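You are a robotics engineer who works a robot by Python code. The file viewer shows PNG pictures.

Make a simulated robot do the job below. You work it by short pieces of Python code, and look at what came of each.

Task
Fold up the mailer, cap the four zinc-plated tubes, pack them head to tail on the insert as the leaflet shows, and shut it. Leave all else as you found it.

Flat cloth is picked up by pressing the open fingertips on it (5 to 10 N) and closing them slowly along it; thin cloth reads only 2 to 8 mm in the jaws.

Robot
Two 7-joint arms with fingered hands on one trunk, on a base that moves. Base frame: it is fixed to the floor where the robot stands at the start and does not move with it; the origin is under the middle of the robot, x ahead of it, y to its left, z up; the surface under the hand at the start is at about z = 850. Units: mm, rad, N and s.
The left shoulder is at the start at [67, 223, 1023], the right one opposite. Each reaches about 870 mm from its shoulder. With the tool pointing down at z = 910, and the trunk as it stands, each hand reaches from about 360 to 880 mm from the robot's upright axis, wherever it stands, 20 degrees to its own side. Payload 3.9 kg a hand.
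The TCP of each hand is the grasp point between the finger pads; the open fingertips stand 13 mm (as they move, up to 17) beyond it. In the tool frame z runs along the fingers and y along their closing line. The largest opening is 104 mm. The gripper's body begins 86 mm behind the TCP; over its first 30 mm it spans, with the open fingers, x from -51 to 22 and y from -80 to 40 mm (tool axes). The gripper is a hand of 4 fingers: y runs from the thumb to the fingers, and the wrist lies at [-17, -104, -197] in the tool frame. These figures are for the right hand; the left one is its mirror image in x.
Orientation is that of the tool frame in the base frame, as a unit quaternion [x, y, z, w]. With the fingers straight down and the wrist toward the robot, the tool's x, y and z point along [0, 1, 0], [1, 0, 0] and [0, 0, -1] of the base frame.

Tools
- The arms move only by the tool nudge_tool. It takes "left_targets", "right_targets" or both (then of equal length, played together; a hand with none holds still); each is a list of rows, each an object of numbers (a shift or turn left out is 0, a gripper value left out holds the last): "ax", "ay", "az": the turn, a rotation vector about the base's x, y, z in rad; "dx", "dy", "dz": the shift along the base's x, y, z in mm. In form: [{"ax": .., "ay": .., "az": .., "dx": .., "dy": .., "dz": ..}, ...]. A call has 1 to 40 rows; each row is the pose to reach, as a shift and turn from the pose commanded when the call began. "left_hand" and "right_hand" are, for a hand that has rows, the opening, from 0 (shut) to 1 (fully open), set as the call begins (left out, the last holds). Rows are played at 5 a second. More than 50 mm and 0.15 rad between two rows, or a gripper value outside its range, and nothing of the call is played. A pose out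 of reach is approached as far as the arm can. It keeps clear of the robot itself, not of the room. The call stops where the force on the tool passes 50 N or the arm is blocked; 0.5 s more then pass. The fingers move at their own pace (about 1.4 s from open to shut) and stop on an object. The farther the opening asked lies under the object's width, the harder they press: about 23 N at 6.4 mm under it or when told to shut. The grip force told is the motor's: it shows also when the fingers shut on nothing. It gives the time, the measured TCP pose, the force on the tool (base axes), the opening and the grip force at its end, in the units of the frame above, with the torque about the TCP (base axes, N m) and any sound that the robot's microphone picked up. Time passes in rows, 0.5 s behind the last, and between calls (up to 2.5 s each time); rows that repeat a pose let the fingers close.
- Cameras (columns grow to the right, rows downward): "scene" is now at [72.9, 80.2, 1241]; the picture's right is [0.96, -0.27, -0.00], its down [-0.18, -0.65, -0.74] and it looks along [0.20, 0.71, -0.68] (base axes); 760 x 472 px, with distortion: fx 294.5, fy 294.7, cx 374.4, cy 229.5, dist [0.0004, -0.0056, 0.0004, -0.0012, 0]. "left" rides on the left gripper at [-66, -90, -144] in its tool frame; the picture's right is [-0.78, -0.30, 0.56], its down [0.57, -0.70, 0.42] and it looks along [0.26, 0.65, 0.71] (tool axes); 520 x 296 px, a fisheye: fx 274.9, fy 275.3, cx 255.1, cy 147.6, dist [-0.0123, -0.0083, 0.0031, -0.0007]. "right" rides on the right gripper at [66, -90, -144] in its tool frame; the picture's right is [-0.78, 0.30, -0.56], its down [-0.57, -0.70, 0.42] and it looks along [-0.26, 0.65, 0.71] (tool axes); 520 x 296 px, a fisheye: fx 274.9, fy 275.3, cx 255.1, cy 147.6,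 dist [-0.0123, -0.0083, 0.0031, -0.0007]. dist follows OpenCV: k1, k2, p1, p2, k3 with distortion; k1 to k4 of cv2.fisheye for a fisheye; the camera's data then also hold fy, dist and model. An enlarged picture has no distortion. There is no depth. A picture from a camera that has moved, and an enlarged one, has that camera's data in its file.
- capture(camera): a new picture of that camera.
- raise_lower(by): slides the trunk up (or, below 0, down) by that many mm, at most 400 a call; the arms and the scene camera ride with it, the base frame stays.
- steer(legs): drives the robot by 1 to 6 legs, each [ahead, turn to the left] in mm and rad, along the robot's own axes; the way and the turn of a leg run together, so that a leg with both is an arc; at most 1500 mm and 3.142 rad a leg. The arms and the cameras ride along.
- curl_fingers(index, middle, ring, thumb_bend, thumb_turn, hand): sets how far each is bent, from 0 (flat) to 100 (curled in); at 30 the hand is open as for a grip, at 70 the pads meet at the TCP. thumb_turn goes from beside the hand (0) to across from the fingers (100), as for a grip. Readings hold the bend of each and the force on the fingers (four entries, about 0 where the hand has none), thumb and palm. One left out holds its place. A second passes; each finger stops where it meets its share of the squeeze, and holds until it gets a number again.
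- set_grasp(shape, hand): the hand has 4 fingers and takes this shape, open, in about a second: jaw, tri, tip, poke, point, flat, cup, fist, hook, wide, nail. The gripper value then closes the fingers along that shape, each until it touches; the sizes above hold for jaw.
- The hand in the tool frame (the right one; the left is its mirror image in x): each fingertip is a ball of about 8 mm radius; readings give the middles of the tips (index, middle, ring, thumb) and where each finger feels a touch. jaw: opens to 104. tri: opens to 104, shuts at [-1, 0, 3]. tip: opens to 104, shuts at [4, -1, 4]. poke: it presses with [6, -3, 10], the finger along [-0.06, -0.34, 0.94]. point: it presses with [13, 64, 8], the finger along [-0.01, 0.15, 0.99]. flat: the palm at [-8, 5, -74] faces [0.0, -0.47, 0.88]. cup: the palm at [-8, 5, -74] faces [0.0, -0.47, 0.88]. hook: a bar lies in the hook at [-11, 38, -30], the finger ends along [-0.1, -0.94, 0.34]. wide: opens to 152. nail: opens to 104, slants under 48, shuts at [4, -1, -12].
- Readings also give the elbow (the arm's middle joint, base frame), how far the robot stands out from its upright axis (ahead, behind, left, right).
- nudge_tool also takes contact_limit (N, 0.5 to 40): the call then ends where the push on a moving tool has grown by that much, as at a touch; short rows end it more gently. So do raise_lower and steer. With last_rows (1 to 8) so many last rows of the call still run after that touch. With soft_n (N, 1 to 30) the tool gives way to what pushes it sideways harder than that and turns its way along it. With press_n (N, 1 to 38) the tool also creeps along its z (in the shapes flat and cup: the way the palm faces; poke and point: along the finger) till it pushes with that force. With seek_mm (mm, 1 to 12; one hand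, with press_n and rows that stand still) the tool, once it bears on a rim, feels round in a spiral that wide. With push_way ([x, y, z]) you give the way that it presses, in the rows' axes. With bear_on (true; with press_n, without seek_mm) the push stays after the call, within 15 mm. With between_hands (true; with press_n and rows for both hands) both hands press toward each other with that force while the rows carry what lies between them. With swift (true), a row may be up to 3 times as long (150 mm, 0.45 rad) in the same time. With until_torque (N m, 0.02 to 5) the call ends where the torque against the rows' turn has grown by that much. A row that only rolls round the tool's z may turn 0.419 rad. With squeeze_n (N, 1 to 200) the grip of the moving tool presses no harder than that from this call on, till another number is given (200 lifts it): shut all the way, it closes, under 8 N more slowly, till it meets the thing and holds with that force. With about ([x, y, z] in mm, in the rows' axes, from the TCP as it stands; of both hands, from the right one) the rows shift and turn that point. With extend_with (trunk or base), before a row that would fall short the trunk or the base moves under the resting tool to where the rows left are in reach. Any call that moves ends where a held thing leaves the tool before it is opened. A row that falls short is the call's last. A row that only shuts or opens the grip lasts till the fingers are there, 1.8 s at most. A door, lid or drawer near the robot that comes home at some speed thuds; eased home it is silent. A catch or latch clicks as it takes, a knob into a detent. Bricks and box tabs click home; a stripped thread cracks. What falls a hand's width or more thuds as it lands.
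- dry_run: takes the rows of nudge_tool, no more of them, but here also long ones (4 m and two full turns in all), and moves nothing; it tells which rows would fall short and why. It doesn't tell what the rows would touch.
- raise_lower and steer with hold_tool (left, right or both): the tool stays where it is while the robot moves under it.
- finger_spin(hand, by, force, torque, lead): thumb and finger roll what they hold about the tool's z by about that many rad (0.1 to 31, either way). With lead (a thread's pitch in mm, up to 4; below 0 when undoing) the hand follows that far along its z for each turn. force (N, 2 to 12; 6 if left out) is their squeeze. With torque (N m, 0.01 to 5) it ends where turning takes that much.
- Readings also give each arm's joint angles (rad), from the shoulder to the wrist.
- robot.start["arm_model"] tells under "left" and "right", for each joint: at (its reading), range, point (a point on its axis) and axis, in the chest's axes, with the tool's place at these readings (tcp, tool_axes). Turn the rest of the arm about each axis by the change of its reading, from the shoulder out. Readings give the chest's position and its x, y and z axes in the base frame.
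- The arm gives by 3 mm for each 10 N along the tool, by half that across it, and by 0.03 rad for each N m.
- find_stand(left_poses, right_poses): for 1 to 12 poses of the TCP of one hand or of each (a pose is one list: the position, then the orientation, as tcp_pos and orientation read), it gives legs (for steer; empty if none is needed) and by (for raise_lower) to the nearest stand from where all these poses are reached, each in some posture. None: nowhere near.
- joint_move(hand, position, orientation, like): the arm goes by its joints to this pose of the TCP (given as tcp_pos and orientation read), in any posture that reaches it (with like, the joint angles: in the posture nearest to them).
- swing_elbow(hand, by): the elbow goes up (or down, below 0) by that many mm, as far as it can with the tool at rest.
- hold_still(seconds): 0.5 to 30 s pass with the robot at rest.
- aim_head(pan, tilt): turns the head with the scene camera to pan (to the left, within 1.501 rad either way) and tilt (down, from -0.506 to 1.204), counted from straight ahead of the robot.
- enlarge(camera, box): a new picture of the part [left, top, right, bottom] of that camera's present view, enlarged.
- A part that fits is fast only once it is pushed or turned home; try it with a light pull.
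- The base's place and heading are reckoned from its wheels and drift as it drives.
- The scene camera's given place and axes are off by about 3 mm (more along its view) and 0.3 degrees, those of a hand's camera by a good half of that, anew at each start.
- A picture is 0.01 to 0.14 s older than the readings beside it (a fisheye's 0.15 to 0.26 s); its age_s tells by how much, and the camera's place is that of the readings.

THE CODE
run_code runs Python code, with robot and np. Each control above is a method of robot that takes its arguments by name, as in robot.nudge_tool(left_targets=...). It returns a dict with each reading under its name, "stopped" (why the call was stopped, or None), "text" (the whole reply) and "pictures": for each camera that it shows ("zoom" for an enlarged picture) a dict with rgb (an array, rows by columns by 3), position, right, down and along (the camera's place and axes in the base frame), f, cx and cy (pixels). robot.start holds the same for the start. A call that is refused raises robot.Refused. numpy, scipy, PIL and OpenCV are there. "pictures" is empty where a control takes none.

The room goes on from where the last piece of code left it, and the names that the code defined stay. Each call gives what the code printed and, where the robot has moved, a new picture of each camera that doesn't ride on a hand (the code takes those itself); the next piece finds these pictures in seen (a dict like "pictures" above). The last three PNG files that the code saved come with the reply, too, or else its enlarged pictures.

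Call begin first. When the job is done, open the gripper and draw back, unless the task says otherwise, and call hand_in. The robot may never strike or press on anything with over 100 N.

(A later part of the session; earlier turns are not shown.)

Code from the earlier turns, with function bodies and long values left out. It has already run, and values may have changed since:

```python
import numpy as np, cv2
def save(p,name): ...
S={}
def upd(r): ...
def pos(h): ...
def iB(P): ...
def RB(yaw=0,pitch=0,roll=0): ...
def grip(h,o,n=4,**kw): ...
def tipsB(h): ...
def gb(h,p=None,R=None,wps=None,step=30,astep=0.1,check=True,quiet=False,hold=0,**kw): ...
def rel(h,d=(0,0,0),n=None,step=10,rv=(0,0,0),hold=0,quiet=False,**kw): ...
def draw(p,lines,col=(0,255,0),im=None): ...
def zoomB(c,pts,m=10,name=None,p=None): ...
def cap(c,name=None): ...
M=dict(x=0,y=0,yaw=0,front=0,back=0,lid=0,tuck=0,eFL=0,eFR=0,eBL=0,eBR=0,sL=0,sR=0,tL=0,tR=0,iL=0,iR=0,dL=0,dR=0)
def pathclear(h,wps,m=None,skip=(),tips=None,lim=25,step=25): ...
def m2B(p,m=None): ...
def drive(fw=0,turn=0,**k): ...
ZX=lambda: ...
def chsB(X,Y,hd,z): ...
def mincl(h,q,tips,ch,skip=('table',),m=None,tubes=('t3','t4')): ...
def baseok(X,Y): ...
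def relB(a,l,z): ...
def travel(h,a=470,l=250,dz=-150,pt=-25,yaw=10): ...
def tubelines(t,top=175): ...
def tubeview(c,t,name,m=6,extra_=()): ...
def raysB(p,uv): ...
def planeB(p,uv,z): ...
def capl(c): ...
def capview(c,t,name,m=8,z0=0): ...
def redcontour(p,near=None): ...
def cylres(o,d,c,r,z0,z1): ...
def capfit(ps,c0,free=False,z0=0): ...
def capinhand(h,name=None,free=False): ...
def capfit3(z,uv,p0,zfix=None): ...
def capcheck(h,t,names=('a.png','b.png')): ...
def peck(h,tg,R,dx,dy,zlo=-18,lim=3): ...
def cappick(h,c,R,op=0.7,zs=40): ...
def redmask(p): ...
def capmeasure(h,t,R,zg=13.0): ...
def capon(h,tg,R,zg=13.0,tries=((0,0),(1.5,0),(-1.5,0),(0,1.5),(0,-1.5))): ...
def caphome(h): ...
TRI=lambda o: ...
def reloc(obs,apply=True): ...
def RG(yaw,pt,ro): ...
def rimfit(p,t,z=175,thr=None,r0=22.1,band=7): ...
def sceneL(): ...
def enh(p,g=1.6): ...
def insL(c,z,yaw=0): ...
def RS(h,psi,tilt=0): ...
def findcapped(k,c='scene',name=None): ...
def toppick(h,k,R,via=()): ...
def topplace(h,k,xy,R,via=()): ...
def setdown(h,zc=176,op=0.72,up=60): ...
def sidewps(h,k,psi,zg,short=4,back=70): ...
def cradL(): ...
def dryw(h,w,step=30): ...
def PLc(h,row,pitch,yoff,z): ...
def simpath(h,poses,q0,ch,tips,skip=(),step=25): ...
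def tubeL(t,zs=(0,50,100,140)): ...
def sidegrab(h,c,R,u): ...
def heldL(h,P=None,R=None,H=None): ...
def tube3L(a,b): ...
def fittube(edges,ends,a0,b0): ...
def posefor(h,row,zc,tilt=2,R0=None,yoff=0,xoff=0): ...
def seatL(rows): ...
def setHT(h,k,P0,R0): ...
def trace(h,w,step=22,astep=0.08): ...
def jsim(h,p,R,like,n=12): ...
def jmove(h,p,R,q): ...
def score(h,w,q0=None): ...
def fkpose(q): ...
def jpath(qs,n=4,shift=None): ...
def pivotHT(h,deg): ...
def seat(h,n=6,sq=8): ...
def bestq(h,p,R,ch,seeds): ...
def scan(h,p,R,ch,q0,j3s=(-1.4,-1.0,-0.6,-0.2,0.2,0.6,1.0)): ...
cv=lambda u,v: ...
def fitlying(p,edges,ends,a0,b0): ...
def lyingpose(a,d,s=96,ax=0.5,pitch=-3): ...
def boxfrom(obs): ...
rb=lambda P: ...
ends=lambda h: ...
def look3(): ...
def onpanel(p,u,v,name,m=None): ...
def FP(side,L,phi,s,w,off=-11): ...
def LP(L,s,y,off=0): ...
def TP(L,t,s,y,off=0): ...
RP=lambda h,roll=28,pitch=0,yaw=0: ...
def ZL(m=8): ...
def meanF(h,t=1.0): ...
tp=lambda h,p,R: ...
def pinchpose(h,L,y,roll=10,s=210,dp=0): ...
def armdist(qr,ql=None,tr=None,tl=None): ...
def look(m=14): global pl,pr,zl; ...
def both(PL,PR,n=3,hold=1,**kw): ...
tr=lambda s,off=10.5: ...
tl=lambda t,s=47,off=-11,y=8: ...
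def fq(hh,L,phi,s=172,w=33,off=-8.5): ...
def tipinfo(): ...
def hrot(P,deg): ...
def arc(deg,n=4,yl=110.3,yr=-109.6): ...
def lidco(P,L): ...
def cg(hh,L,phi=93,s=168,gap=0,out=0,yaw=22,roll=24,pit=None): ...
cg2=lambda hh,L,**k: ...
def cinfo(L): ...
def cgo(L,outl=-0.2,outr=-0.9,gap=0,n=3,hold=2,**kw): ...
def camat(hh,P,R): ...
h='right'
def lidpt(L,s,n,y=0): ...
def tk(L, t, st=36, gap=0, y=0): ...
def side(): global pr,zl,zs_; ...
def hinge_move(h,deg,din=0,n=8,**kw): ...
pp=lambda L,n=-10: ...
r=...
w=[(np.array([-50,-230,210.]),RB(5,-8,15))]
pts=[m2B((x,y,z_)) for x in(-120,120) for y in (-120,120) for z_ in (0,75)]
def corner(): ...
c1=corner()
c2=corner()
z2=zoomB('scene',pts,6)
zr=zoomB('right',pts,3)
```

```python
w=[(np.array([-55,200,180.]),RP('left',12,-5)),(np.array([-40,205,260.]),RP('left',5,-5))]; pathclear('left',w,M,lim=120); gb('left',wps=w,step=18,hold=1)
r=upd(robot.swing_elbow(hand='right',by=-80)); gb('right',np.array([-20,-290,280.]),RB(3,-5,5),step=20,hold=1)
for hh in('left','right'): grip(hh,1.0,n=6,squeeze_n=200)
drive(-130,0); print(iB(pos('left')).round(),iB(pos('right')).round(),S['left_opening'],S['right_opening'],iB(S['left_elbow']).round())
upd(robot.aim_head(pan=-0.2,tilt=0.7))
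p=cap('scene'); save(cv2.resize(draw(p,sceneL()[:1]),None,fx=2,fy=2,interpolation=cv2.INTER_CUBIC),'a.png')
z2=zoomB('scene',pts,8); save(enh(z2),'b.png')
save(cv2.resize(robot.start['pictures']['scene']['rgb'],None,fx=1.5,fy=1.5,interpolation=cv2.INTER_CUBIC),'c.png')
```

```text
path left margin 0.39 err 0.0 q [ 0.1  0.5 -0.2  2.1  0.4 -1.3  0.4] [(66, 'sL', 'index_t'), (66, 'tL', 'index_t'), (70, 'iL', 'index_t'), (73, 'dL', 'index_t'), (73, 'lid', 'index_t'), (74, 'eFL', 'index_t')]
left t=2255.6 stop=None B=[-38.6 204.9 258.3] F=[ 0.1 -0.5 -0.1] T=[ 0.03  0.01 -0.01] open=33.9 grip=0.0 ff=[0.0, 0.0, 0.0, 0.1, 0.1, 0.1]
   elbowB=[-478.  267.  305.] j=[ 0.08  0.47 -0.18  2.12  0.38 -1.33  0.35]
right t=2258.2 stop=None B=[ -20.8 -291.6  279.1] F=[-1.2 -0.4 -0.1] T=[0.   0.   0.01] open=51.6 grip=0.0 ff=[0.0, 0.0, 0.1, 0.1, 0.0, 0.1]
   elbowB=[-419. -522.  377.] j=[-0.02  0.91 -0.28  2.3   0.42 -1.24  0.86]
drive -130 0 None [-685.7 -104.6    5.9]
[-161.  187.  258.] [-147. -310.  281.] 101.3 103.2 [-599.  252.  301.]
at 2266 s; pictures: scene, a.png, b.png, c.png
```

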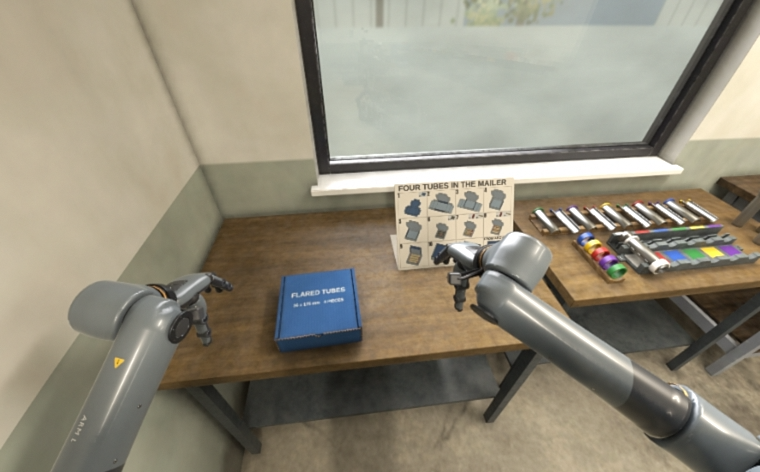

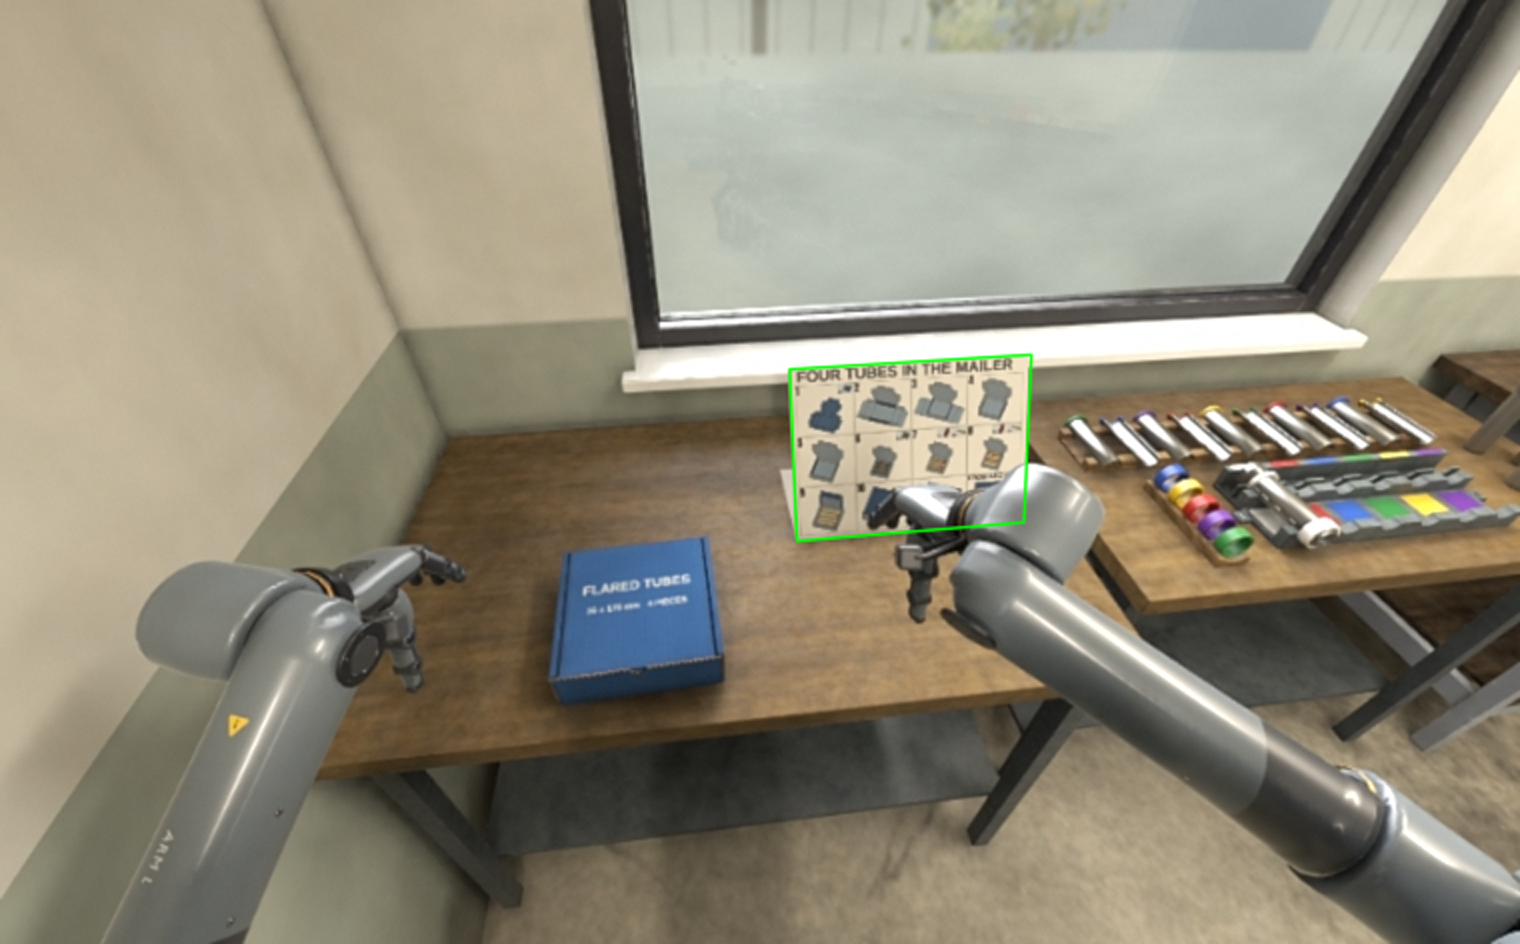

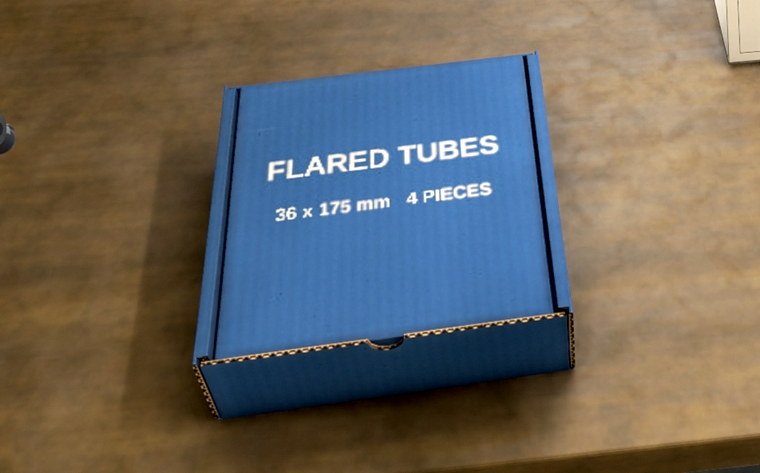

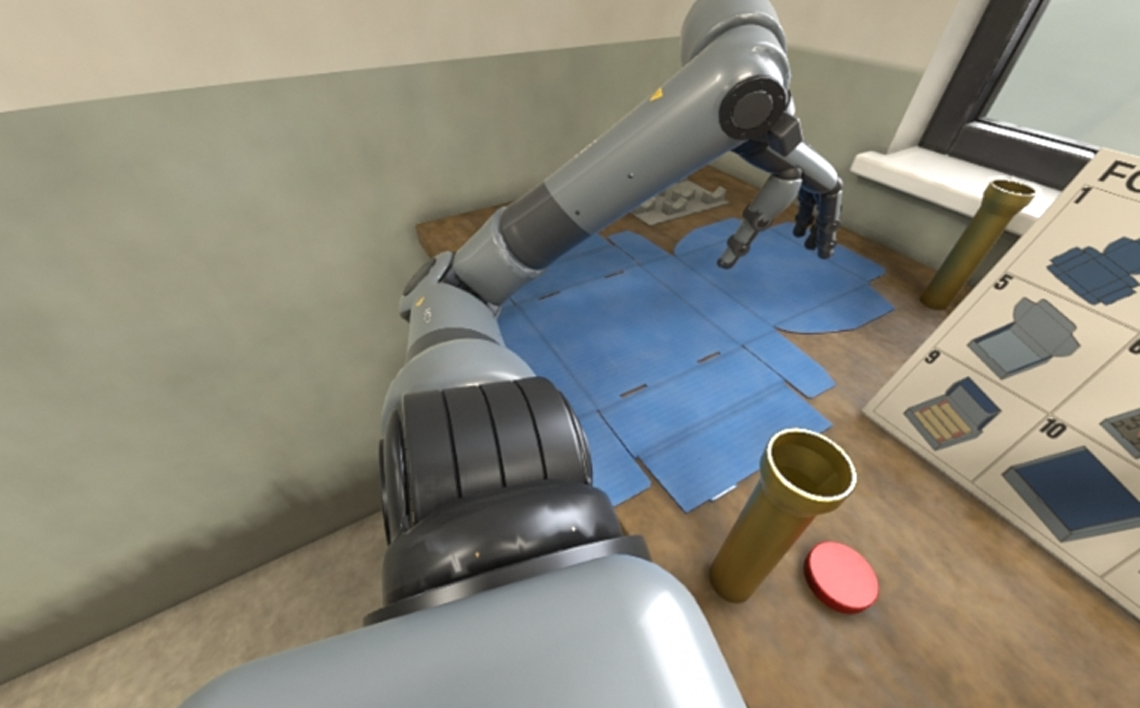

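Request:
hand_in()

```text
Handed in.
```

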